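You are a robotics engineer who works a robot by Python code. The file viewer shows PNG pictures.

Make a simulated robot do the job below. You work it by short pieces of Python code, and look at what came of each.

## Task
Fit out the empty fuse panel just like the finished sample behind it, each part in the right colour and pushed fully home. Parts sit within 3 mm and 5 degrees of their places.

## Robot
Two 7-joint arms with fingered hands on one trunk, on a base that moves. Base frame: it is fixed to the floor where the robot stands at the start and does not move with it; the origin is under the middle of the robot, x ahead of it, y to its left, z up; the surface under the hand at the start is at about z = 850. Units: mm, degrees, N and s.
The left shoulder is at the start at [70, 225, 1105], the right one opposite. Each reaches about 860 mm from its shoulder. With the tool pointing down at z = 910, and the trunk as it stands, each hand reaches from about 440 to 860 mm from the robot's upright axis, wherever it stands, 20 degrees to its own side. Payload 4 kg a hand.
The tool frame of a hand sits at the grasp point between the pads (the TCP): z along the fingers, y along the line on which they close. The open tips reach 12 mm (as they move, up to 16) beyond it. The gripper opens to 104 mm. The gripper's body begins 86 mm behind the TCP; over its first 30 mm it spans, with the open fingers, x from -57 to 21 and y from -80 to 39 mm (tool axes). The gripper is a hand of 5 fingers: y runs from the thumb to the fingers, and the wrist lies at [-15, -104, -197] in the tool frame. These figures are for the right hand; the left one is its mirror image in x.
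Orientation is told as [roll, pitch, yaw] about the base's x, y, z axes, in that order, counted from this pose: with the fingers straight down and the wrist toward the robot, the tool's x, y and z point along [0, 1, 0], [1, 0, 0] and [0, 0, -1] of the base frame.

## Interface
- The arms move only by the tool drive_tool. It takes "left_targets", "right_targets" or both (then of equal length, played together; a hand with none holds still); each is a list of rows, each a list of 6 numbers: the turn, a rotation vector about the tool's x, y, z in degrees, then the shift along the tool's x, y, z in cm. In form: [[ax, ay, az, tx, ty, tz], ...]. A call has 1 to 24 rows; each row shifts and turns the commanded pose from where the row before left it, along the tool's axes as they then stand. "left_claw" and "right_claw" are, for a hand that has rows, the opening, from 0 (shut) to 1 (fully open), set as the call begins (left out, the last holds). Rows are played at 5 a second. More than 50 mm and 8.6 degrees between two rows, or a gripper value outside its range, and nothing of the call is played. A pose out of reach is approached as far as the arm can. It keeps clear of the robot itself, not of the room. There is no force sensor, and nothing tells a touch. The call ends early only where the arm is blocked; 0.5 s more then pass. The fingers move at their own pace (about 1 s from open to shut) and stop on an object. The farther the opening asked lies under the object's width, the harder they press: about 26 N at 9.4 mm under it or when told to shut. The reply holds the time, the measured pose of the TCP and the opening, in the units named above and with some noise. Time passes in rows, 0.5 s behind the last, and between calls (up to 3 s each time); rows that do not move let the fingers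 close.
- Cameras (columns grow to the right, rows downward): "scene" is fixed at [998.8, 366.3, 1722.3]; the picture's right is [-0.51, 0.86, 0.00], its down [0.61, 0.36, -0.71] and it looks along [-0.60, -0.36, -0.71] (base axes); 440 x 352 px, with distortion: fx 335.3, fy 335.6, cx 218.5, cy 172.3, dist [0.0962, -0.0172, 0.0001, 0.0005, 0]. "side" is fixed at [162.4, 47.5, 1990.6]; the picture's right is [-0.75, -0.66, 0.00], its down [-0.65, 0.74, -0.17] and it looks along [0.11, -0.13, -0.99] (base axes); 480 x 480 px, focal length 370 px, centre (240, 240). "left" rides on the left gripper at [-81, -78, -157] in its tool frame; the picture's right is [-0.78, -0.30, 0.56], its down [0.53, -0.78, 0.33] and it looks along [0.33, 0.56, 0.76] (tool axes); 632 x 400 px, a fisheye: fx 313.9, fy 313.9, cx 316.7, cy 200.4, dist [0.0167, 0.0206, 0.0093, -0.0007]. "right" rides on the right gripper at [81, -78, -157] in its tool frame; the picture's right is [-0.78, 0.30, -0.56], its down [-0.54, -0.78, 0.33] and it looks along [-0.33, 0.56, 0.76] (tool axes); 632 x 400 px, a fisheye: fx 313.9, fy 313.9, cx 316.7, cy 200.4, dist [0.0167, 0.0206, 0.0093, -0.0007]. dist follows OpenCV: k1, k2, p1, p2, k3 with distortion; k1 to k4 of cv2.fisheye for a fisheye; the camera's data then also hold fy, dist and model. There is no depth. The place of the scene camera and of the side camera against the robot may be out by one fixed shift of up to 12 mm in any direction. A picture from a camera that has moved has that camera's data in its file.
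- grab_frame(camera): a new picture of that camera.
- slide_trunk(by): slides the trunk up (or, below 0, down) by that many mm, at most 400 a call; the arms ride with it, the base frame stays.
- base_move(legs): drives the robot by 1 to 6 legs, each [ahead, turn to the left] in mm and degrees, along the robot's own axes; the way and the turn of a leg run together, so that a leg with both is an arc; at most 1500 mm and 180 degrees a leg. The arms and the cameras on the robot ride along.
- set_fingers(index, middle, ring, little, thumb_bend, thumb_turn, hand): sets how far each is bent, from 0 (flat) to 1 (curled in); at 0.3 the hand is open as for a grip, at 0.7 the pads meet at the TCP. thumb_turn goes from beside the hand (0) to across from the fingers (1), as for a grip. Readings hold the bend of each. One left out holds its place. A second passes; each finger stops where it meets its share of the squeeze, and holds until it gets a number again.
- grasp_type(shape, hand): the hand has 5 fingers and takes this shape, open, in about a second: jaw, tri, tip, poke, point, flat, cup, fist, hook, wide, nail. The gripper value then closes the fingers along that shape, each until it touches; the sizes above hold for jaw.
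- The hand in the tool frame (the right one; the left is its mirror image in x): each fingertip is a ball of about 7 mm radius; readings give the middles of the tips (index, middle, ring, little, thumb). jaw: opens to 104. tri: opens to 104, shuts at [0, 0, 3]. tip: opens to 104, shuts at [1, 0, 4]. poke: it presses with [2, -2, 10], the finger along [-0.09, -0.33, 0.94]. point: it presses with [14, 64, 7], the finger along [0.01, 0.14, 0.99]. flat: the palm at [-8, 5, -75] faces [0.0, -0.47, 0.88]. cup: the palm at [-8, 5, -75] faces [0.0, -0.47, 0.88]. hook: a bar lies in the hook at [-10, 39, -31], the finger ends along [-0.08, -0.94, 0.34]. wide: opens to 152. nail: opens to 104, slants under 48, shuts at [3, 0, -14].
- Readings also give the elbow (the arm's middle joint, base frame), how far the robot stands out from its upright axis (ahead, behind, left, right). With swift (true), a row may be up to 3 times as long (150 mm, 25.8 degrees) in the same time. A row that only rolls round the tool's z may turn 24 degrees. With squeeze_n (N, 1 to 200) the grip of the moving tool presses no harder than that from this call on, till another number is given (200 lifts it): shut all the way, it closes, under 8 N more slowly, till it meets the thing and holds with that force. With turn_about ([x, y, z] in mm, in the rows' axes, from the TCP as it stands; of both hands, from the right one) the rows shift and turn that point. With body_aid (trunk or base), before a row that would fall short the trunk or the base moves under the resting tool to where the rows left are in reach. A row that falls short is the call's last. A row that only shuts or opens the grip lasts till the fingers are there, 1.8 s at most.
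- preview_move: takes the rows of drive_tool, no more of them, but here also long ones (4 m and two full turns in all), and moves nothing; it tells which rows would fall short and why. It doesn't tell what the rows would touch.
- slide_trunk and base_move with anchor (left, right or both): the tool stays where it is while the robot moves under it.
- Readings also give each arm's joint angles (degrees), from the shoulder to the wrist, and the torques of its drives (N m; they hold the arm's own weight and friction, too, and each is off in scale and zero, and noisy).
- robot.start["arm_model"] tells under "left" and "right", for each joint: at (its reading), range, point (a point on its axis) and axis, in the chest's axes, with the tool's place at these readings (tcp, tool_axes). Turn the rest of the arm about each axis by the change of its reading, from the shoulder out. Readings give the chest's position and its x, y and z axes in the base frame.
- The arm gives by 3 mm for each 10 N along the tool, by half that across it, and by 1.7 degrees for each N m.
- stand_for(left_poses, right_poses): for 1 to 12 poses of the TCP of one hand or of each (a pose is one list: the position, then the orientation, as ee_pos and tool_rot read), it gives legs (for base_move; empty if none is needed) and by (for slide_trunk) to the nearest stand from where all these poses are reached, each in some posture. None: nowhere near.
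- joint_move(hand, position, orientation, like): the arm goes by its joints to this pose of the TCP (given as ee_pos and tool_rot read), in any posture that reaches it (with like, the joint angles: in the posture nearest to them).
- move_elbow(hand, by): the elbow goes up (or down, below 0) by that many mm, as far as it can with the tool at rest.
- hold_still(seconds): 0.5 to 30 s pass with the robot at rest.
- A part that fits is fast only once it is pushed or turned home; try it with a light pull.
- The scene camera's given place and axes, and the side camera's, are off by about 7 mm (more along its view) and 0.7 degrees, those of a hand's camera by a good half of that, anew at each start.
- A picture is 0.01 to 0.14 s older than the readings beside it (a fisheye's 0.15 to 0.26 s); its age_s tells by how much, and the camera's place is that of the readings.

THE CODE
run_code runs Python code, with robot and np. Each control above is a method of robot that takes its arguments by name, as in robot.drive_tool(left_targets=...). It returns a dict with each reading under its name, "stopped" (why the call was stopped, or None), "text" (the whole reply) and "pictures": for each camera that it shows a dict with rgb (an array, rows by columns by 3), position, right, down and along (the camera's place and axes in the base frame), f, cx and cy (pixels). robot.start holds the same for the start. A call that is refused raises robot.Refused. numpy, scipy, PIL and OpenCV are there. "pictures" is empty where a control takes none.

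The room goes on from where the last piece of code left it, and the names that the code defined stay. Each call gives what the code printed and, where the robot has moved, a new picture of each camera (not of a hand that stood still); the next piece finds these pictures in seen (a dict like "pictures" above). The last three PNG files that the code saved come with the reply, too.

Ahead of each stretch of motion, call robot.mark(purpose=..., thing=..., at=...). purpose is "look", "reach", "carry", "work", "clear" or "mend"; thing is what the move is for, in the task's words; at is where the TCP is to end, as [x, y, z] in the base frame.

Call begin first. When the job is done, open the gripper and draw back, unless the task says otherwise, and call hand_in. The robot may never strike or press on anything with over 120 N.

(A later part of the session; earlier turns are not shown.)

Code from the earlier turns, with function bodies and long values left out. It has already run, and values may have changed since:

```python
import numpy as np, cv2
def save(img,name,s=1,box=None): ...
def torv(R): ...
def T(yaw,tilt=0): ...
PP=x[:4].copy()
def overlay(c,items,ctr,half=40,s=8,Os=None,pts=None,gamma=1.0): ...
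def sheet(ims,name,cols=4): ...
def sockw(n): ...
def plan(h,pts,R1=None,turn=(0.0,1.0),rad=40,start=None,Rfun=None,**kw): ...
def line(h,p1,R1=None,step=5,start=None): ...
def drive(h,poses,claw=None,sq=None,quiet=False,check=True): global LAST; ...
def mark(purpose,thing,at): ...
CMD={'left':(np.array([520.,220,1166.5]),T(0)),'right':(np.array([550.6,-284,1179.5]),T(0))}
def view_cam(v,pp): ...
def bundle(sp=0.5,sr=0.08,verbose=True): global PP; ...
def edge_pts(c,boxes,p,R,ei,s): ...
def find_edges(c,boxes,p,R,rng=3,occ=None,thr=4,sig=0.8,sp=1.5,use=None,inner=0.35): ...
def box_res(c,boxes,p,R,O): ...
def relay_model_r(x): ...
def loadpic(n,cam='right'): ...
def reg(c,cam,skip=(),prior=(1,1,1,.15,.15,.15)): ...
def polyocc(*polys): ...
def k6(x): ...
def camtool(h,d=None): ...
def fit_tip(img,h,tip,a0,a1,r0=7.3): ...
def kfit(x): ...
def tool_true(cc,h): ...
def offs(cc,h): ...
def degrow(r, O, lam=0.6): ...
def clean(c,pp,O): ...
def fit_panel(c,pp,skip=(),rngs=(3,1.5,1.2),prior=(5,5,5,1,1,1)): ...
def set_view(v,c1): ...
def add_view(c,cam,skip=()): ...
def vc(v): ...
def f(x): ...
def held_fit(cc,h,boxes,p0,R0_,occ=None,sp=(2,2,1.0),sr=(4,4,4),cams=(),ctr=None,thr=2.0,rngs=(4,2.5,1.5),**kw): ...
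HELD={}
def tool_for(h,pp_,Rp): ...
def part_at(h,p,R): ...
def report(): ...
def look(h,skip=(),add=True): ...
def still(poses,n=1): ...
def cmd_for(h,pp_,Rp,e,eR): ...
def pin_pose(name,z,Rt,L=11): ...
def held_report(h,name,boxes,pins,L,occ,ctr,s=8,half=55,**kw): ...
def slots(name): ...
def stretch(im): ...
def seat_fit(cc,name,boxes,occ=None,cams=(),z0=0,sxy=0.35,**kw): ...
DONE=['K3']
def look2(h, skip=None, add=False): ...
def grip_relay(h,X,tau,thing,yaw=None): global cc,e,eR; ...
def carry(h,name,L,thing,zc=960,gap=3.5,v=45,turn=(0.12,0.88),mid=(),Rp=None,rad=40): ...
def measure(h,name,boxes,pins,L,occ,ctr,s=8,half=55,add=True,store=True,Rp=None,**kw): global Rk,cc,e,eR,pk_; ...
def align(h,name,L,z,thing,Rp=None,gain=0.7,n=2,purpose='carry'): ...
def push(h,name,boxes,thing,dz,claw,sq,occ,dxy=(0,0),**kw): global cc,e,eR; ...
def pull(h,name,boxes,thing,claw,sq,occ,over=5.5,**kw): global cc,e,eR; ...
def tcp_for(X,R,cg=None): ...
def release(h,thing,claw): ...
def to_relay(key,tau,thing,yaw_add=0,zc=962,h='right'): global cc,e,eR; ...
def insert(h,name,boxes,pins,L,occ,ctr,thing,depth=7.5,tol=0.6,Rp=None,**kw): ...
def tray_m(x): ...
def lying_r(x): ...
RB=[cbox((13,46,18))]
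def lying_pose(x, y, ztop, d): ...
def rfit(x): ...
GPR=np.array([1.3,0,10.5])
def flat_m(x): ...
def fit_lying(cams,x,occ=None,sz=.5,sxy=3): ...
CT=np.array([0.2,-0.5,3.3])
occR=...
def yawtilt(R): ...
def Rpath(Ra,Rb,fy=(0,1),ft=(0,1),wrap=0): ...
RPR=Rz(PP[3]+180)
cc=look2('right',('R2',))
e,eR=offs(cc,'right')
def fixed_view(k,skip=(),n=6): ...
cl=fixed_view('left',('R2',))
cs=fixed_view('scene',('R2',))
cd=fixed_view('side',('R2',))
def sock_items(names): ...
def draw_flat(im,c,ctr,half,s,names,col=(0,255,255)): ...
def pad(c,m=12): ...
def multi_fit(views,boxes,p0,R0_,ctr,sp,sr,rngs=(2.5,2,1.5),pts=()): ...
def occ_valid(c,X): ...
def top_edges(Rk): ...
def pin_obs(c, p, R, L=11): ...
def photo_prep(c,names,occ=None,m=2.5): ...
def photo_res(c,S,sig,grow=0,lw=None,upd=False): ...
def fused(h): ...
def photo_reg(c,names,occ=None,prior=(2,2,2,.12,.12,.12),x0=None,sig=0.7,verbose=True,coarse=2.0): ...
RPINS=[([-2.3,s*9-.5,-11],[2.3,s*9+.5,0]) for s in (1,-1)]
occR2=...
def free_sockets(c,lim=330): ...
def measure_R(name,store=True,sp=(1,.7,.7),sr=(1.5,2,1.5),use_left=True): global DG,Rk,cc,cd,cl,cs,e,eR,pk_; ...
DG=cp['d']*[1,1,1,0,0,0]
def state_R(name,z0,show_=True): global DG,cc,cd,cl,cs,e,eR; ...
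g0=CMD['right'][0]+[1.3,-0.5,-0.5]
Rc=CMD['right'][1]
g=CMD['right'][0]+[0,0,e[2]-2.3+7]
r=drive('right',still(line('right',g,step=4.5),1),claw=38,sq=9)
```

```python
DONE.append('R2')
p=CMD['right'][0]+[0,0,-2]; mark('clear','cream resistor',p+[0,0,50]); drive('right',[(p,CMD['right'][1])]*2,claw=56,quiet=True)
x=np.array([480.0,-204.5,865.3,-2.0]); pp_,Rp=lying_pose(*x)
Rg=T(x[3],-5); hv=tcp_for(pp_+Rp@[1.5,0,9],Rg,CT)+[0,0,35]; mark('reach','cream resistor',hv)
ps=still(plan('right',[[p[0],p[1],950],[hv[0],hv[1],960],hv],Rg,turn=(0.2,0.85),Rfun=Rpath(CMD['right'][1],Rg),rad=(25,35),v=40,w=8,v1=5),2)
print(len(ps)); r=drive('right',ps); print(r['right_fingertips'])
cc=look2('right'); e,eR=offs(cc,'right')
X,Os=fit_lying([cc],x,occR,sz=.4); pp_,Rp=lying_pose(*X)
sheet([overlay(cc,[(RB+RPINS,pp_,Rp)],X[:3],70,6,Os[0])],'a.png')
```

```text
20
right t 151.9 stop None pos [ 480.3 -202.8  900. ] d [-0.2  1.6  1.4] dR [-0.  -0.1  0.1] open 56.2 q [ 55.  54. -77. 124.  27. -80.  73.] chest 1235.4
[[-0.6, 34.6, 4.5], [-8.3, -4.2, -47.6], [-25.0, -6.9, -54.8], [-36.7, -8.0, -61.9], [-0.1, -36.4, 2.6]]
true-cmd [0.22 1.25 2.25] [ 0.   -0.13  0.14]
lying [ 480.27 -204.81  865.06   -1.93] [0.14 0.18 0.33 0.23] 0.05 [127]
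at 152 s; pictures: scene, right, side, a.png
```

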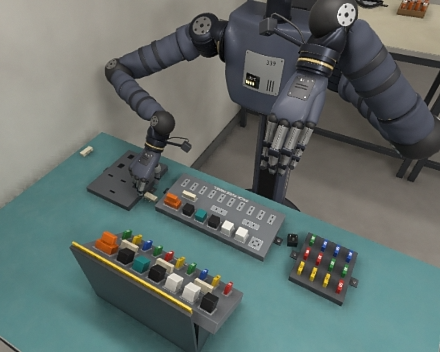

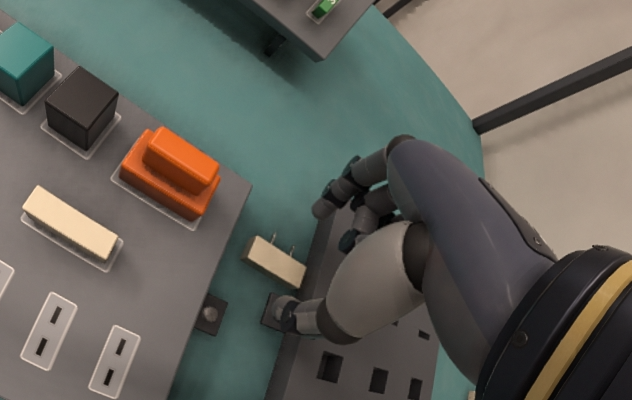

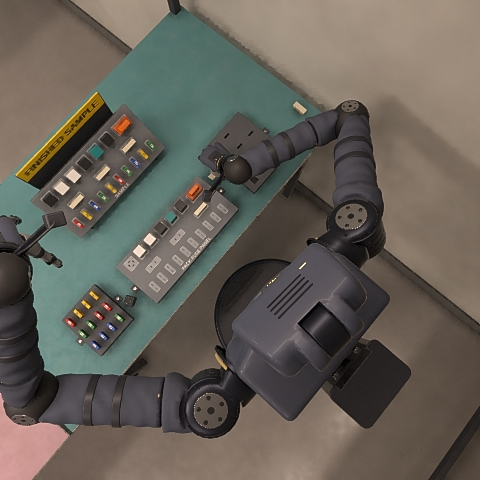

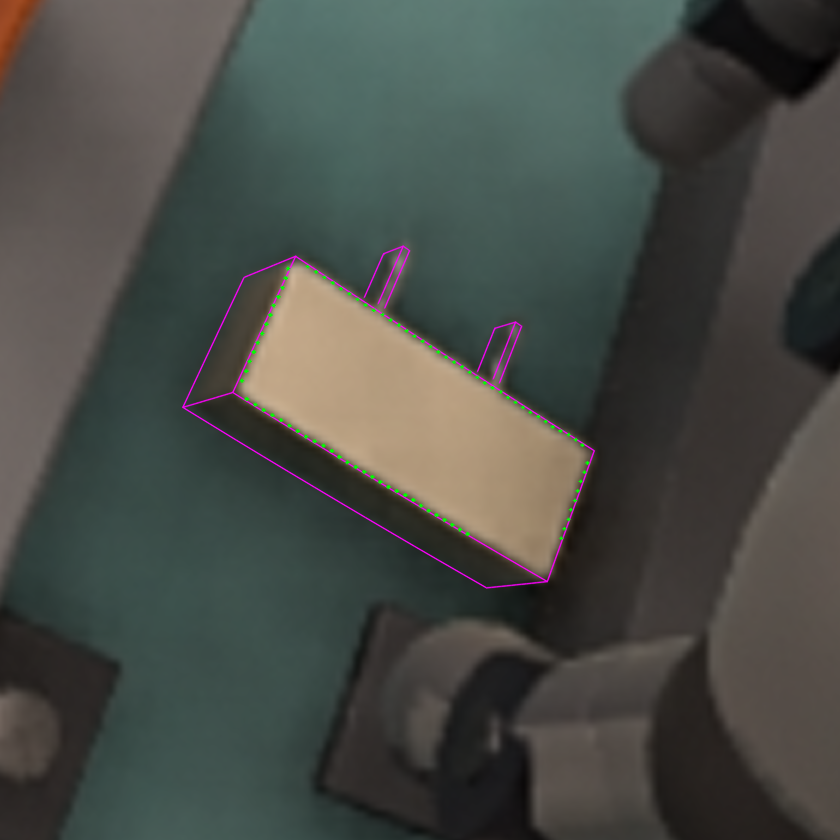

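```python
Rg=T(X[3],-5); g=tcp_for(pp_+Rp@[1.7,0,9],Rg,np.array([-0.3,-0.7,3.6]))-e; mark('reach','cream resistor',g)
r=drive('right',still(plan('right',[g+[0,0,18],g],eR.T@Rg,rad=8,v=12,v0=7,v1=3,acc=3),1),claw=40); print(r['right_fingertips'])
cc=look2('right'); e,eR=offs(cc,'right')
X,Os=fit_lying([cc],X,occR,sz=.3); p,R=tool_true(cc,'right'); pp_,Rp=lying_pose(*X)
tp=[Rp.T@(p+R@np.array(t)-pp_) for t in (r['right_fingertips'][0],r['right_fingertips'][4])]; print(np.round(tp,1))
im0=overlay(cc,[(RB+RPINS,pp_,Rp)],X[:3],60,6,Os[0])
off=np.array([0,tp[0][1],0]); g=CMD['right'][0]-Rp@off*(abs(off[1])>0.7)
r=drive('right',[(g,CMD['right'][1])]*5,claw=11,sq=7); print(r['right_fingertips'])
cc=look2('right'); e,eR=offs(cc,'right')
sheet([im0,overlay(cc,[(RB+RPINS,pp_,Rp)],X[:3],60,6)],'a.png')
```

```text
right t 153.2 stop None pos [ 481.6 -205.2  862.7] d [0.8 0.3 1.1] dR [ 0.  -0.2  0.2] open 40.5 q [ 52.  53. -80. 120.  23. -76.  74.] chest 1234.4
[[0.3, 27.0, 3.2], [-8.3, -4.2, -47.6], [-25.0, -6.9, -54.8], [-36.0, -9.1, -62.4], [0.2, -28.3, 2.8]]
true-cmd [ 0.83 -0.11  4.21] [-0.02 -0.22  0.21]
lying [ 480.12 -204.84  864.85   -1.82] [0.14 0.15 0.28 0.2 ] 0.07 [140]
[[  4.3  -0.7 -19.5]
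 [  4.6  -0.7  35.8]]
right t 155.3 stop None pos [ 481.7 -205.2  863.1] d [0.9 0.3 1.5] dR [ 0.  -0.2  0.2] open 15.8 q [ 52.  53. -80. 120.  23. -76.  74.] chest 1234.4
[[1.4, 13.2, 4.0], [-8.1, -3.5, -58.1], [-25.3, -7.0, -63.8], [-35.8, -7.4, -68.9], [-0.2, -14.6, 3.3]]
true-cmd [ 0.93 -0.27  2.29] [-0.03 -0.25  0.22]
at 155 s; pictures: scene, right, side, a.png
```

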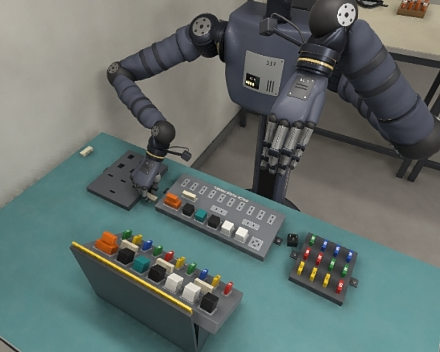

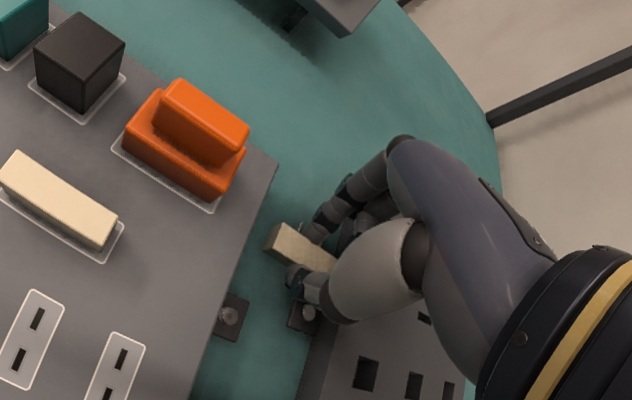

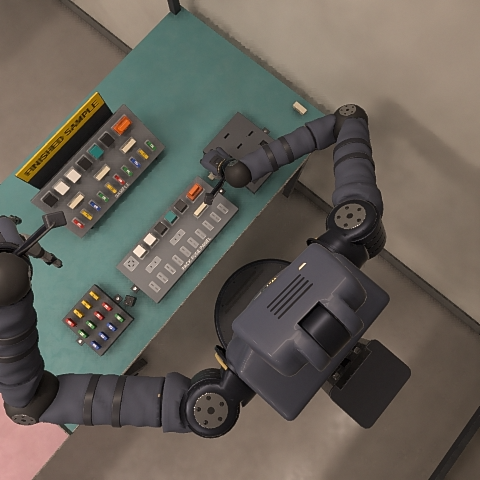

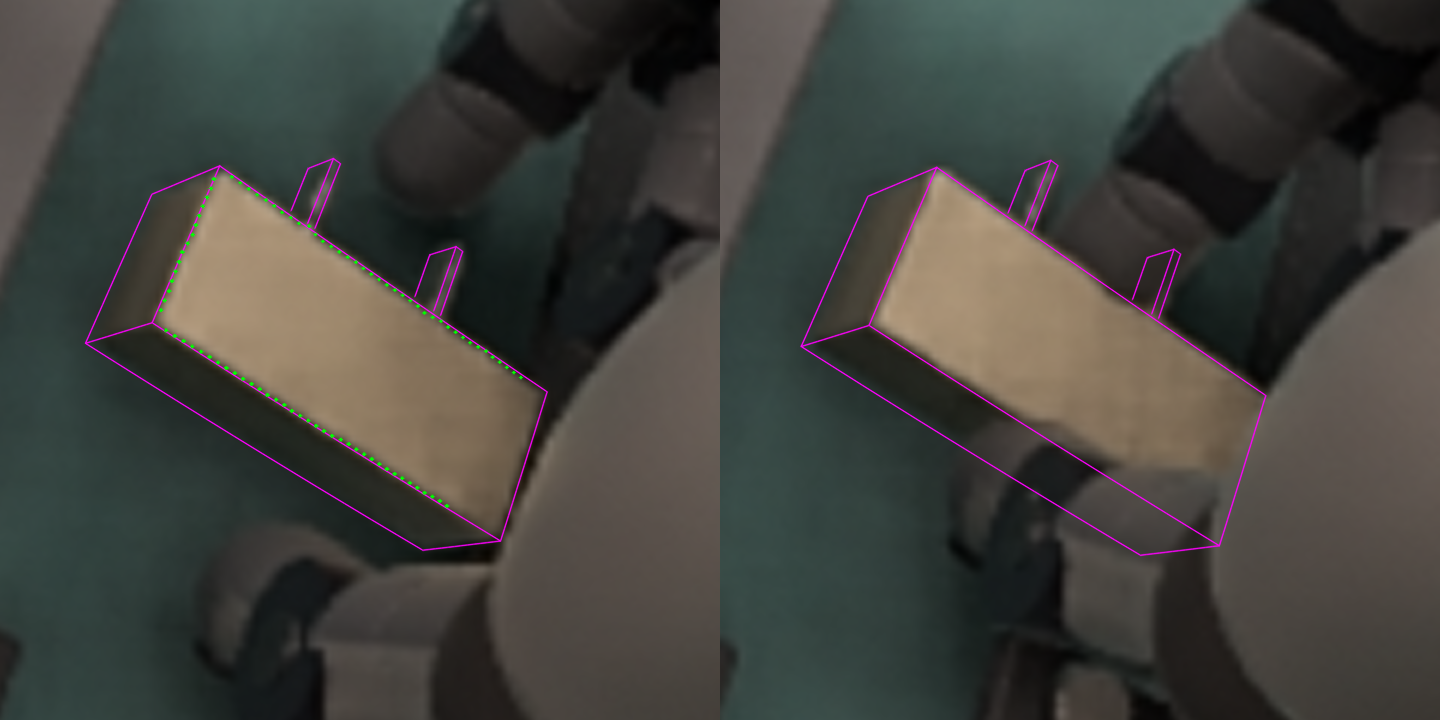

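```python
p,R=tool_true(cc,'right'); HELD['right']=(R.T@(pp_-p),R.T@Rp)
XT=np.array([524,-273,886.3,50.]); g,Rg=tool_for('right',*lying_pose(*XT)); g=g-[0.5,0,1.6]; mark('carry','cream resistor',g)
p=CMD['right'][0]
ps=still(plan('right',[[p[0],p[1],912],[g[0],g[1],910],g],Rg,turn=(0.22,0.85),rad=14,v=22,v0=6,v1=3,acc=5),1); print(len(ps))
r=drive('right',ps); print(r['right_fingertips'],r['right_joint torques'])
cc=look2('right'); e,eR=offs(cc,'right'); pk_,Rk=part_at('right',*tool_true(cc,'right')); print(pk_)
sheet([overlay(cc,[(RB+RPINS,pk_,Rk)],pk_,60,6)],'a.png')
```

```text
13
right t 158.0 stop None pos [ 525.1 -271.3  886.3] d [-0.1  1.   2.6] dR [-0.2  0.2 -0.3] open 15.4 q [ 63.  66. -83. 102.  81. -38. -17.] chest 1236.5
[[0.4, 13.8, 3.7], [-8.0, -2.1, -59.7], [-24.2, -5.2, -64.8], [-37.1, -6.0, -69.4], [-0.3, -14.9, 2.3]] [10.35, 4.48, 6.19, 1.5, 0.23, 0.55, -0.09]
true-cmd [-0.09  1.22  3.4 ] [ 0.05  0.14 -0.18]
[ 529.20405876 -264.89004229  881.58978351]
at 158 s; pictures: scene, right, side, a.png
```

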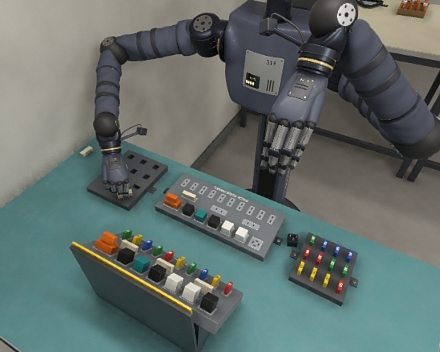

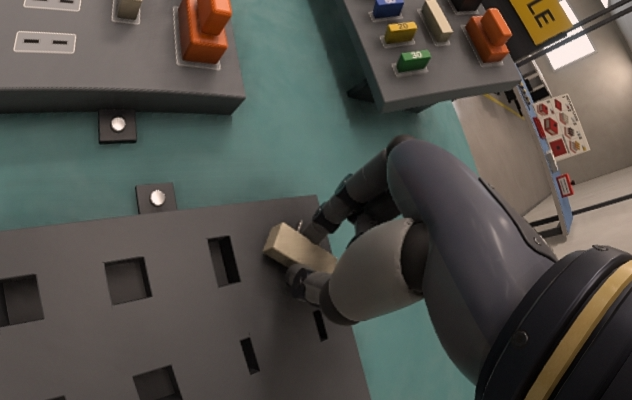

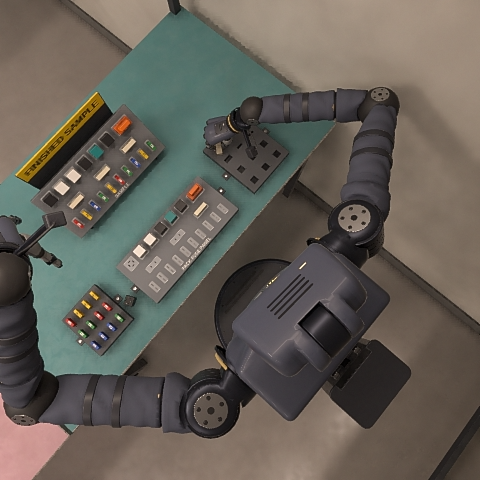

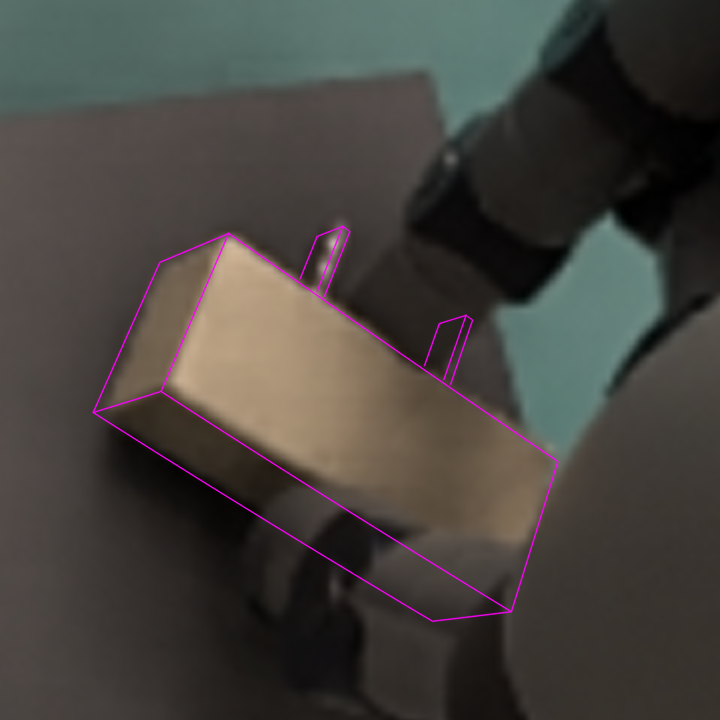

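```python
g=CMD['right'][0]+[0,0,-1.3]; drive('right',[(g,CMD['right'][1])],quiet=True)
mark('clear','cream resistor',g+[0,0,30]); drive('right',[CMD['right']]*2,claw=26,quiet=True)
def to_lying(x,tau=32,via=(),claw=58,turn=(0.25,0.95),rad=15,v=30,up=24):
    global cc,e,eR
    pp_,Rp=lying_pose(*x); Rg=T(x[3]-90,tau); hv=tcp_for(pp_+Rp@GPR,Rg,CT)+[0,0,up]; mark('reach','cream resistor',hv)
    ps=still(plan('right',[*via,hv],Rg,turn=turn,Rfun=Rpath(CMD['right'][1],Rg),rad=rad,v=v,w=8,v1=5),2); print(len(ps))
    drive('right',ps,claw=claw)
    cc=look2('right'); e,eR=offs(cc,'right')
    X,Os=fit_lying([cc],x,occR,sz=.4,sxy=5)
    sheet([overlay(cc,[(RB+RPINS,*lying_pose(*X))],X[:3],70,6,Os[0])],'b.png'); return X
p=CMD['right'][0]
X=to_lying(np.array([523.6,-272,886.0,50]),via=[p+[0,0,38]],turn=(0.35,1.0))
```

```text
16
right t 163.0 stop None pos [ 521.3 -273.8  908.4] d [-0.5  1.1  0.9] dR [-0.2 -0.4  0. ] open 57.6 q [ 43.  69. -70. 122.  16. -58. 122.] chest 1236.3
true-cmd [ 0.81 -0.58  1.16] [-0.23 -0.38  0.05]
lying [ 523.59 -272.68  886.04   51.21] [0.2  0.12 0.37 0.27] 0.1 [73]
at 163 s; pictures: scene, right, side, b.png
```

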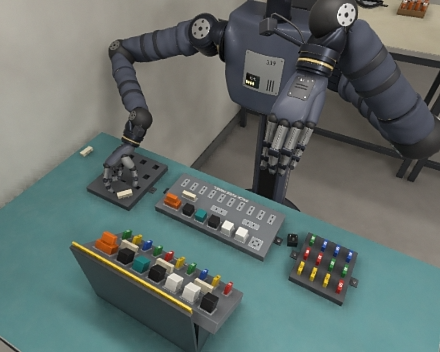

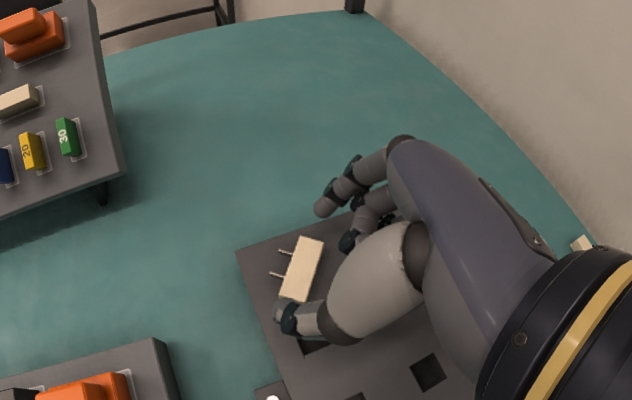

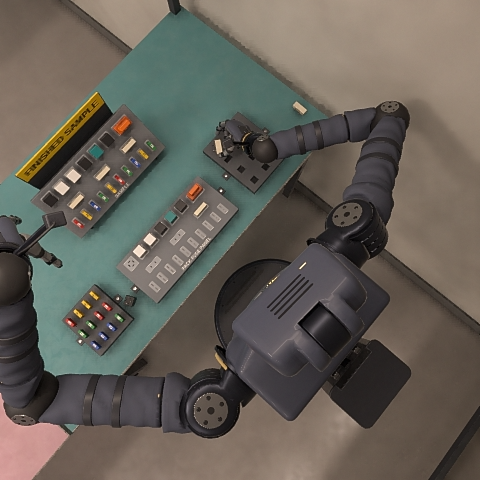

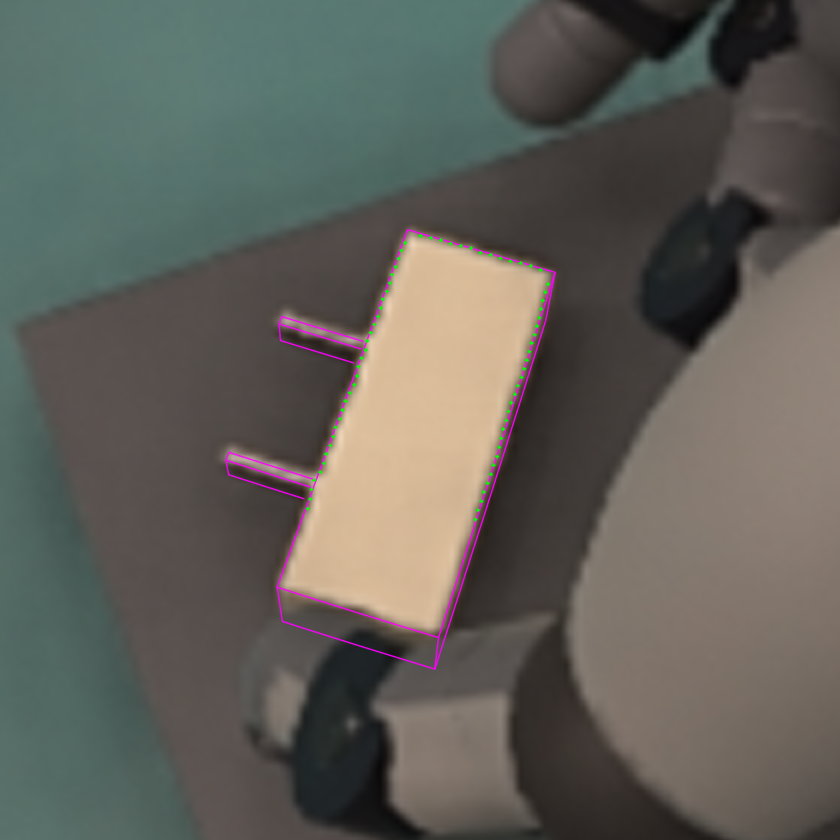

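```python
GPR=np.array([1.0,0,11.0])
def grip_lying(X,tau=32,gp=None):
    global cc,e,eR
    gp=GPR if gp is None else gp
    pp_,Rp=lying_pose(*X); Rg=T(X[3]-90,tau); g=tcp_for(pp_+Rp@gp,Rg,CT)-e; mark('reach','cream resistor',g)
    r=drive('right',still(plan('right',[g+[0,0,14],g],eR.T@Rg,rad=6,v=10,v0=7,v1=3,acc=3),2))
    cc=look2('right'); e,eR=offs(cc,'right')
    X,Os=fit_lying([cc],X,occR,sz=.3); p,R=tool_true(cc,'right'); pp_,Rp=lying_pose(*X)
    off=Rp.T@(p+R@CT-pp_)-gp; print('pinch off',np.round(off,2))
    assert abs(off).max()<3.5
    d=-Rp@(off*(np.abs(off)>0.6)); g=CMD['right'][0]+d
    r=drive('right',[(g,CMD['right'][1])]*5,claw=39,sq=8); print(r['right_fingertips'])
    cc=look2('right'); e,eR=offs(cc,'right')
    X,Os=fit_lying([cc],X,occR2,sz=.3); p,R=tool_true(cc,'right'); pp_,Rp=lying_pose(*X)
    print('tips in part',[np.round(Rp.T@(p+R@np.array(t)-pp_),1) for t in (r['right_fingertips'][0],r['right_fingertips'][4])])
    HELD['right']=(R.T@(pp_-p),R.T@Rp); sheet([overlay(cc,[(RB+RPINS,pp_,Rp)],X[:3],60,7,Os[0])],'a.png')
HELD_R2=HELD_prev=None
grip_lying(X); print(HELD['right'][0])
```

```text
right t 164.7 stop None pos [ 521.3 -274.8  884.9] d [0.6 0.7 2.8] dR [-0.  -0.2 -0.2] open 59.0 q [ 41.  68. -71. 119.  14. -55. 123.] chest 1236.3
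true-cmd [0.15 0.11 2.37] [-0.11 -0.18 -0.14]
lying [ 523.68 -273.44  885.93   51.33] [0.13 0.08 0.25 0.16] 0.09 [108]
pinch off [ 1.32  1.51 -0.67]
right t 166.2 stop None pos [ 522.4 -276.2  883. ] d [0.9 0.7 2.2] dR [-0.1 -0.5 -0.1] open 43.0 q [ 40.  68. -71. 118.  13. -54. 123.] chest 1236.3
[[1.0, 28.6, 4.6], [-9.4, -2.4, -54.0], [-25.4, -7.1, -61.0], [-35.0, -7.9, -66.9], [0.5, -27.8, 3.2]]
true-cmd [0.9  0.8  2.88] [-0.13 -0.51 -0.11]
lying [ 524.42 -273.04  885.84   51.13] [0.14 0.08 0.26 0.18] 0.11 [95]
tips in part [array([  0.9, -29. ,   9.4]), array([ 1.8, 27.4, 10.5])]
[ 8.45372067 -0.36746634 10.3884729 ]
at 166 s; pictures: scene, right, side, a.png
```

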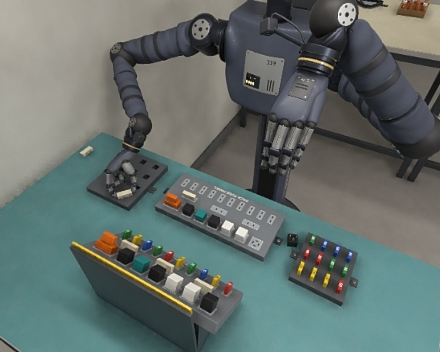

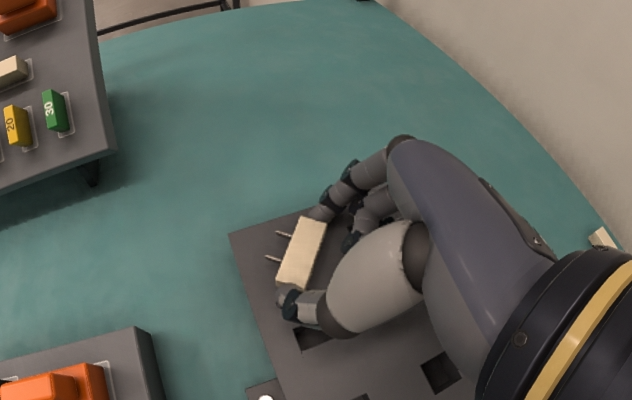

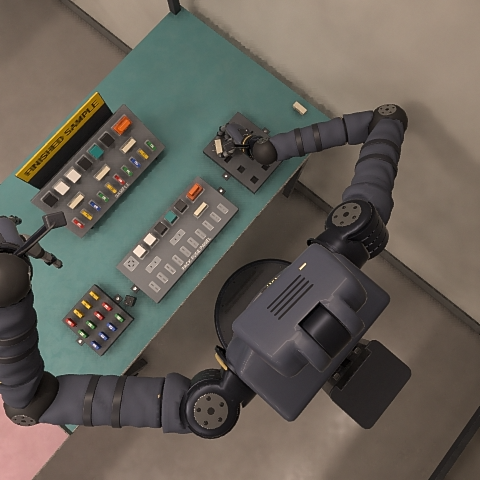

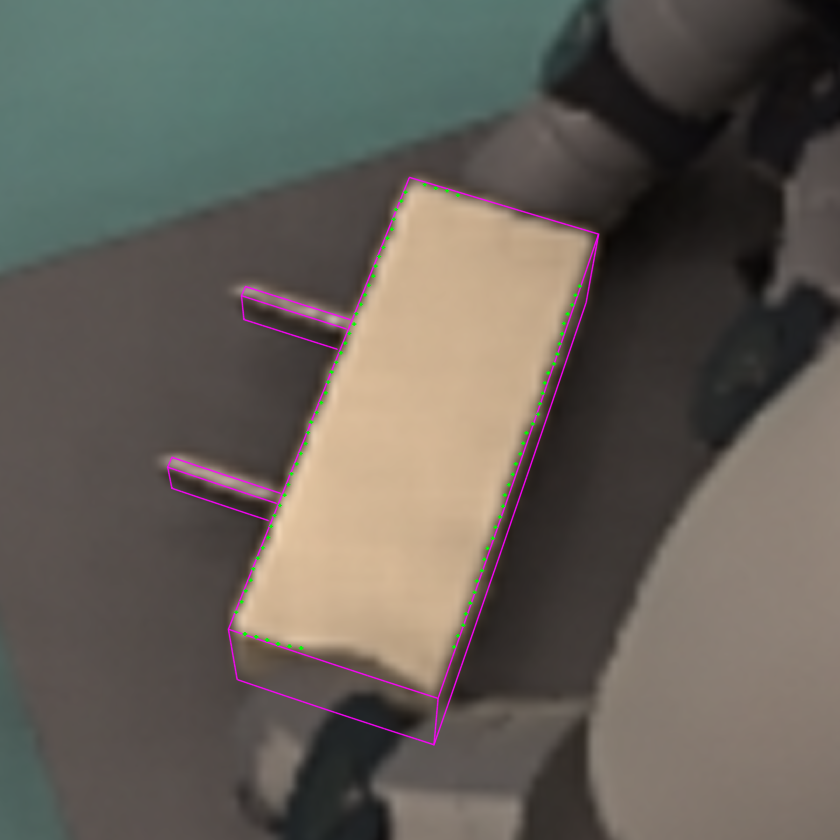

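```python
def carry_R(name,via,gap=5.0,comp=(1.3,1.3,2.0)):
    hv,Rh=tool_for('right',sockw(name)+[0,0,11+gap],RPR); hv=hv-np.array(comp); mark('carry','cream resistor',hv)
    ps=still(plan('right',[*via,[hv[0],hv[1],945],hv],Rh,turn=(0.08,0.88),Rfun=Rpath(CMD['right'][1],Rh),rad=(25,80,25),v=38,w=8.3,v1=4,acc=12),2); print(len(ps))
    r=drive('right',ps); print(r['right_fingertips'],r['right_elbow'])
p=CMD['right'][0]
carry_R('R0',[[p[0]-5,p[1]+5,960],[450,-100,965]])
tips=measure_R('R0',sp=(1.2,.8,.8))
```

```text
27
right t 169.6 stop None pos [448.8 -67.7 961.8] d [1.1 2.  0.2] dR [ 0.1 -0.2 -0.1] open 42.6 q [ 72.  35. -90. 130.  30. -86.  50.] chest 1234.3
right t 172.4 stop None pos [419.8 137.1 905.1] d [1.6 1.8 0.6] dR [0.  0.  0.1] open 42.6 q [  69.    7. -115.  114.   -9.  -68.   27.] chest 1234.6
[[-0.4, 28.2, 4.2], [-8.9, -1.7, -57.6], [-25.8, -5.0, -64.9], [-37.5, -5.9, -70.9], [0.5, -27.8, 3.2]] [378.5, -247.1, 1110.0]
photo [ 0.92  0.18  1.27 -0.04  0.04 -0.1   0.63 -0.14] sd [0.06 0.07 0.03 0.03 0.02 0.01] F0:1.5/0.23 F1:2.6/0.31 F2:2.3/0.41 F3:2.9/0.40 F4:1.6/0.45 R1:2.2/0.30
true-cmd [1.84 1.68 1.14] [-0.1  -0.1   0.17]
shift [ 2.72  1.23 -1.7 ] rot [-0.19  1.32 -0.48] grow [ 0.25  0.38 -0.06  0.09 -0.09] sd [0.28 0.24 0.06 0.21 1.35 0.53] [99, 20, 27, 9, 9] [0.27, 0.4, 0.08, 0.19, 0.13]
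part vs socket [ 3.04  1.57 13.45] [-0.29  1.23 -0.3 ] pin tips [2.81 1.52 2.45]
at 172 s; pictures: scene, right, side, a.png, b.png
```

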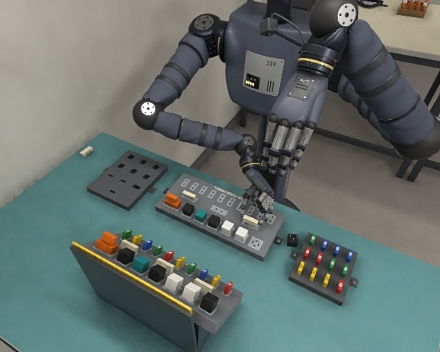

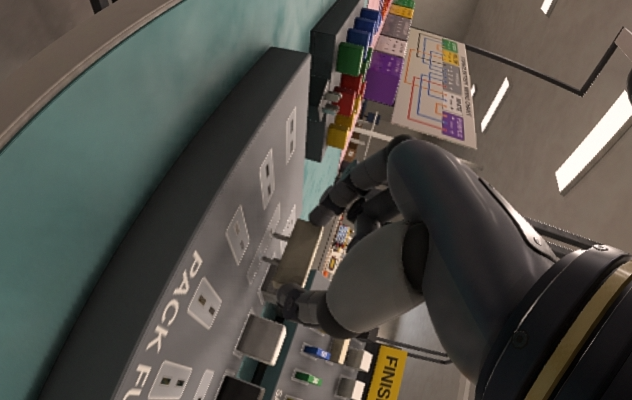

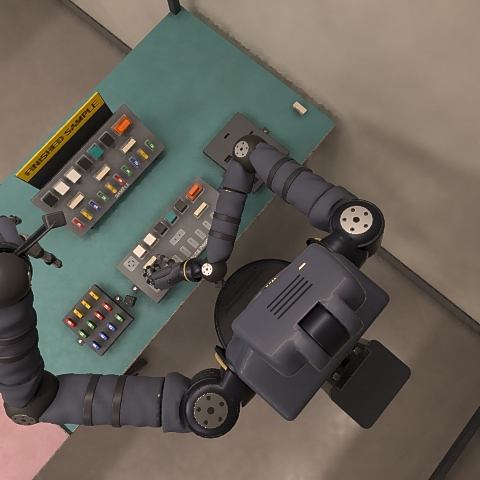

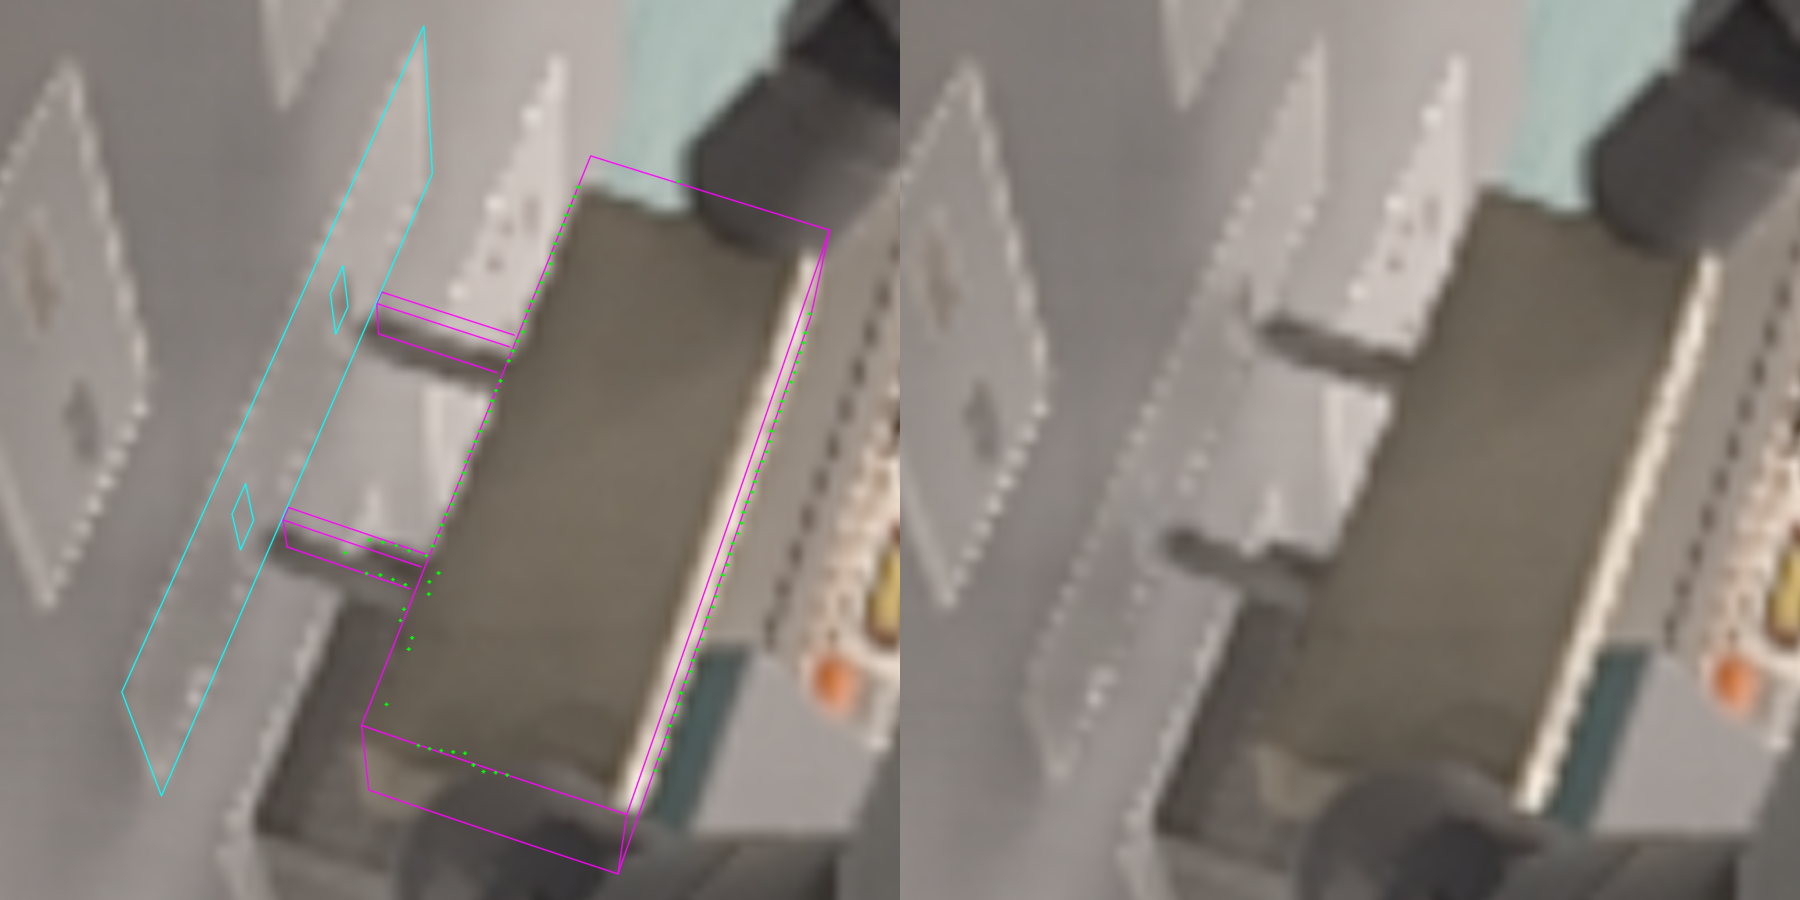

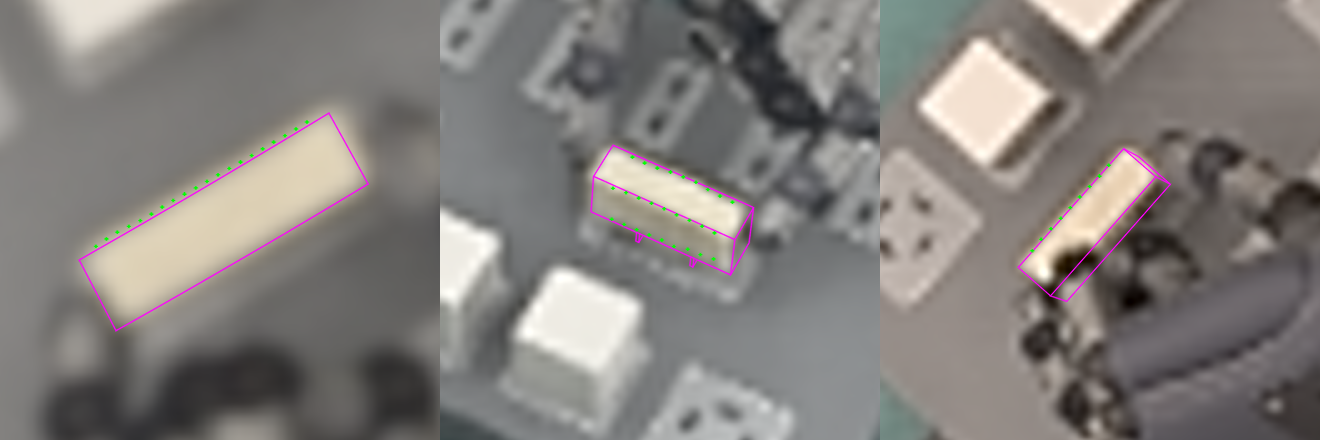

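```python
import inspect
print(HELD['right'], CMD['right'])
print(RB,RPINS)
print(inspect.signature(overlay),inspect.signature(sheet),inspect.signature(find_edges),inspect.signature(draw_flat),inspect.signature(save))
cf=fused('right'); cc=photo_reg(cf,[n for n in free_sockets(cf) if n!='R0'],x0=DG)
e,eR=offs(cc,'right'); p,R=tool_true(cc,'right'); pk_,Rk=part_at('right',p,R)
print(pk_-sockw('R0'))
cl=pad(fixed_view('left',('R0',),4)); cs=fixed_view('scene',('R0',)); cd=fixed_view('side',('R0',))
it=[(RB+RPINS,pk_,Rk)]; ctr=pk_+[0,0,-2]
sheet([draw_flat(overlay(cc,it,ctr,50,9,gamma=0.6),cc,ctr,50,9,['R0']),overlay(cc,[],ctr,50,9,gamma=0.6)],'a.png')
sheet([overlay(c_,it,pk_,25,12,gamma=0.8) for c_ in (cl,cs,cd)]+[overlay(c_,[],pk_,25,12,gamma=0.8) for c_ in (cl,cs,cd)],'b.png',3)
save(cc['rgb'],'c.png') if False else None
```

```text
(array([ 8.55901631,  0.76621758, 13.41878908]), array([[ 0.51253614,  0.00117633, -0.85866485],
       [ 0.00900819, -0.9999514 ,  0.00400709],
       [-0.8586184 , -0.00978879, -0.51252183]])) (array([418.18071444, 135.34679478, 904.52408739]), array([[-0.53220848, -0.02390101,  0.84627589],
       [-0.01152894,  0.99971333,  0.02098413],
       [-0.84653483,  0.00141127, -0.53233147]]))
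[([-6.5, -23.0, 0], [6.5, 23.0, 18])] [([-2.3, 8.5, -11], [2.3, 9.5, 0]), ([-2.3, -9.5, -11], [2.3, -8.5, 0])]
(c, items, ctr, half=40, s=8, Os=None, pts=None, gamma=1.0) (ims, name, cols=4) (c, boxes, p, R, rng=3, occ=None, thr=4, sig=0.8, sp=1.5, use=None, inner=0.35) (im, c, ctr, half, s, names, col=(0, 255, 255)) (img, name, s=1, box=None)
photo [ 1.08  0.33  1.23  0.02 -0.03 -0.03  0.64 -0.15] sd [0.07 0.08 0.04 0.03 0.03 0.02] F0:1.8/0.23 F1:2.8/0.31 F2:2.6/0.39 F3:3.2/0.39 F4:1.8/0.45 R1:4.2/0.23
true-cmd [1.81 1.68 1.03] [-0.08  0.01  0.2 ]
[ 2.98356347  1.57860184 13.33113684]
at 172 s; pictures: a.png, b.png
```

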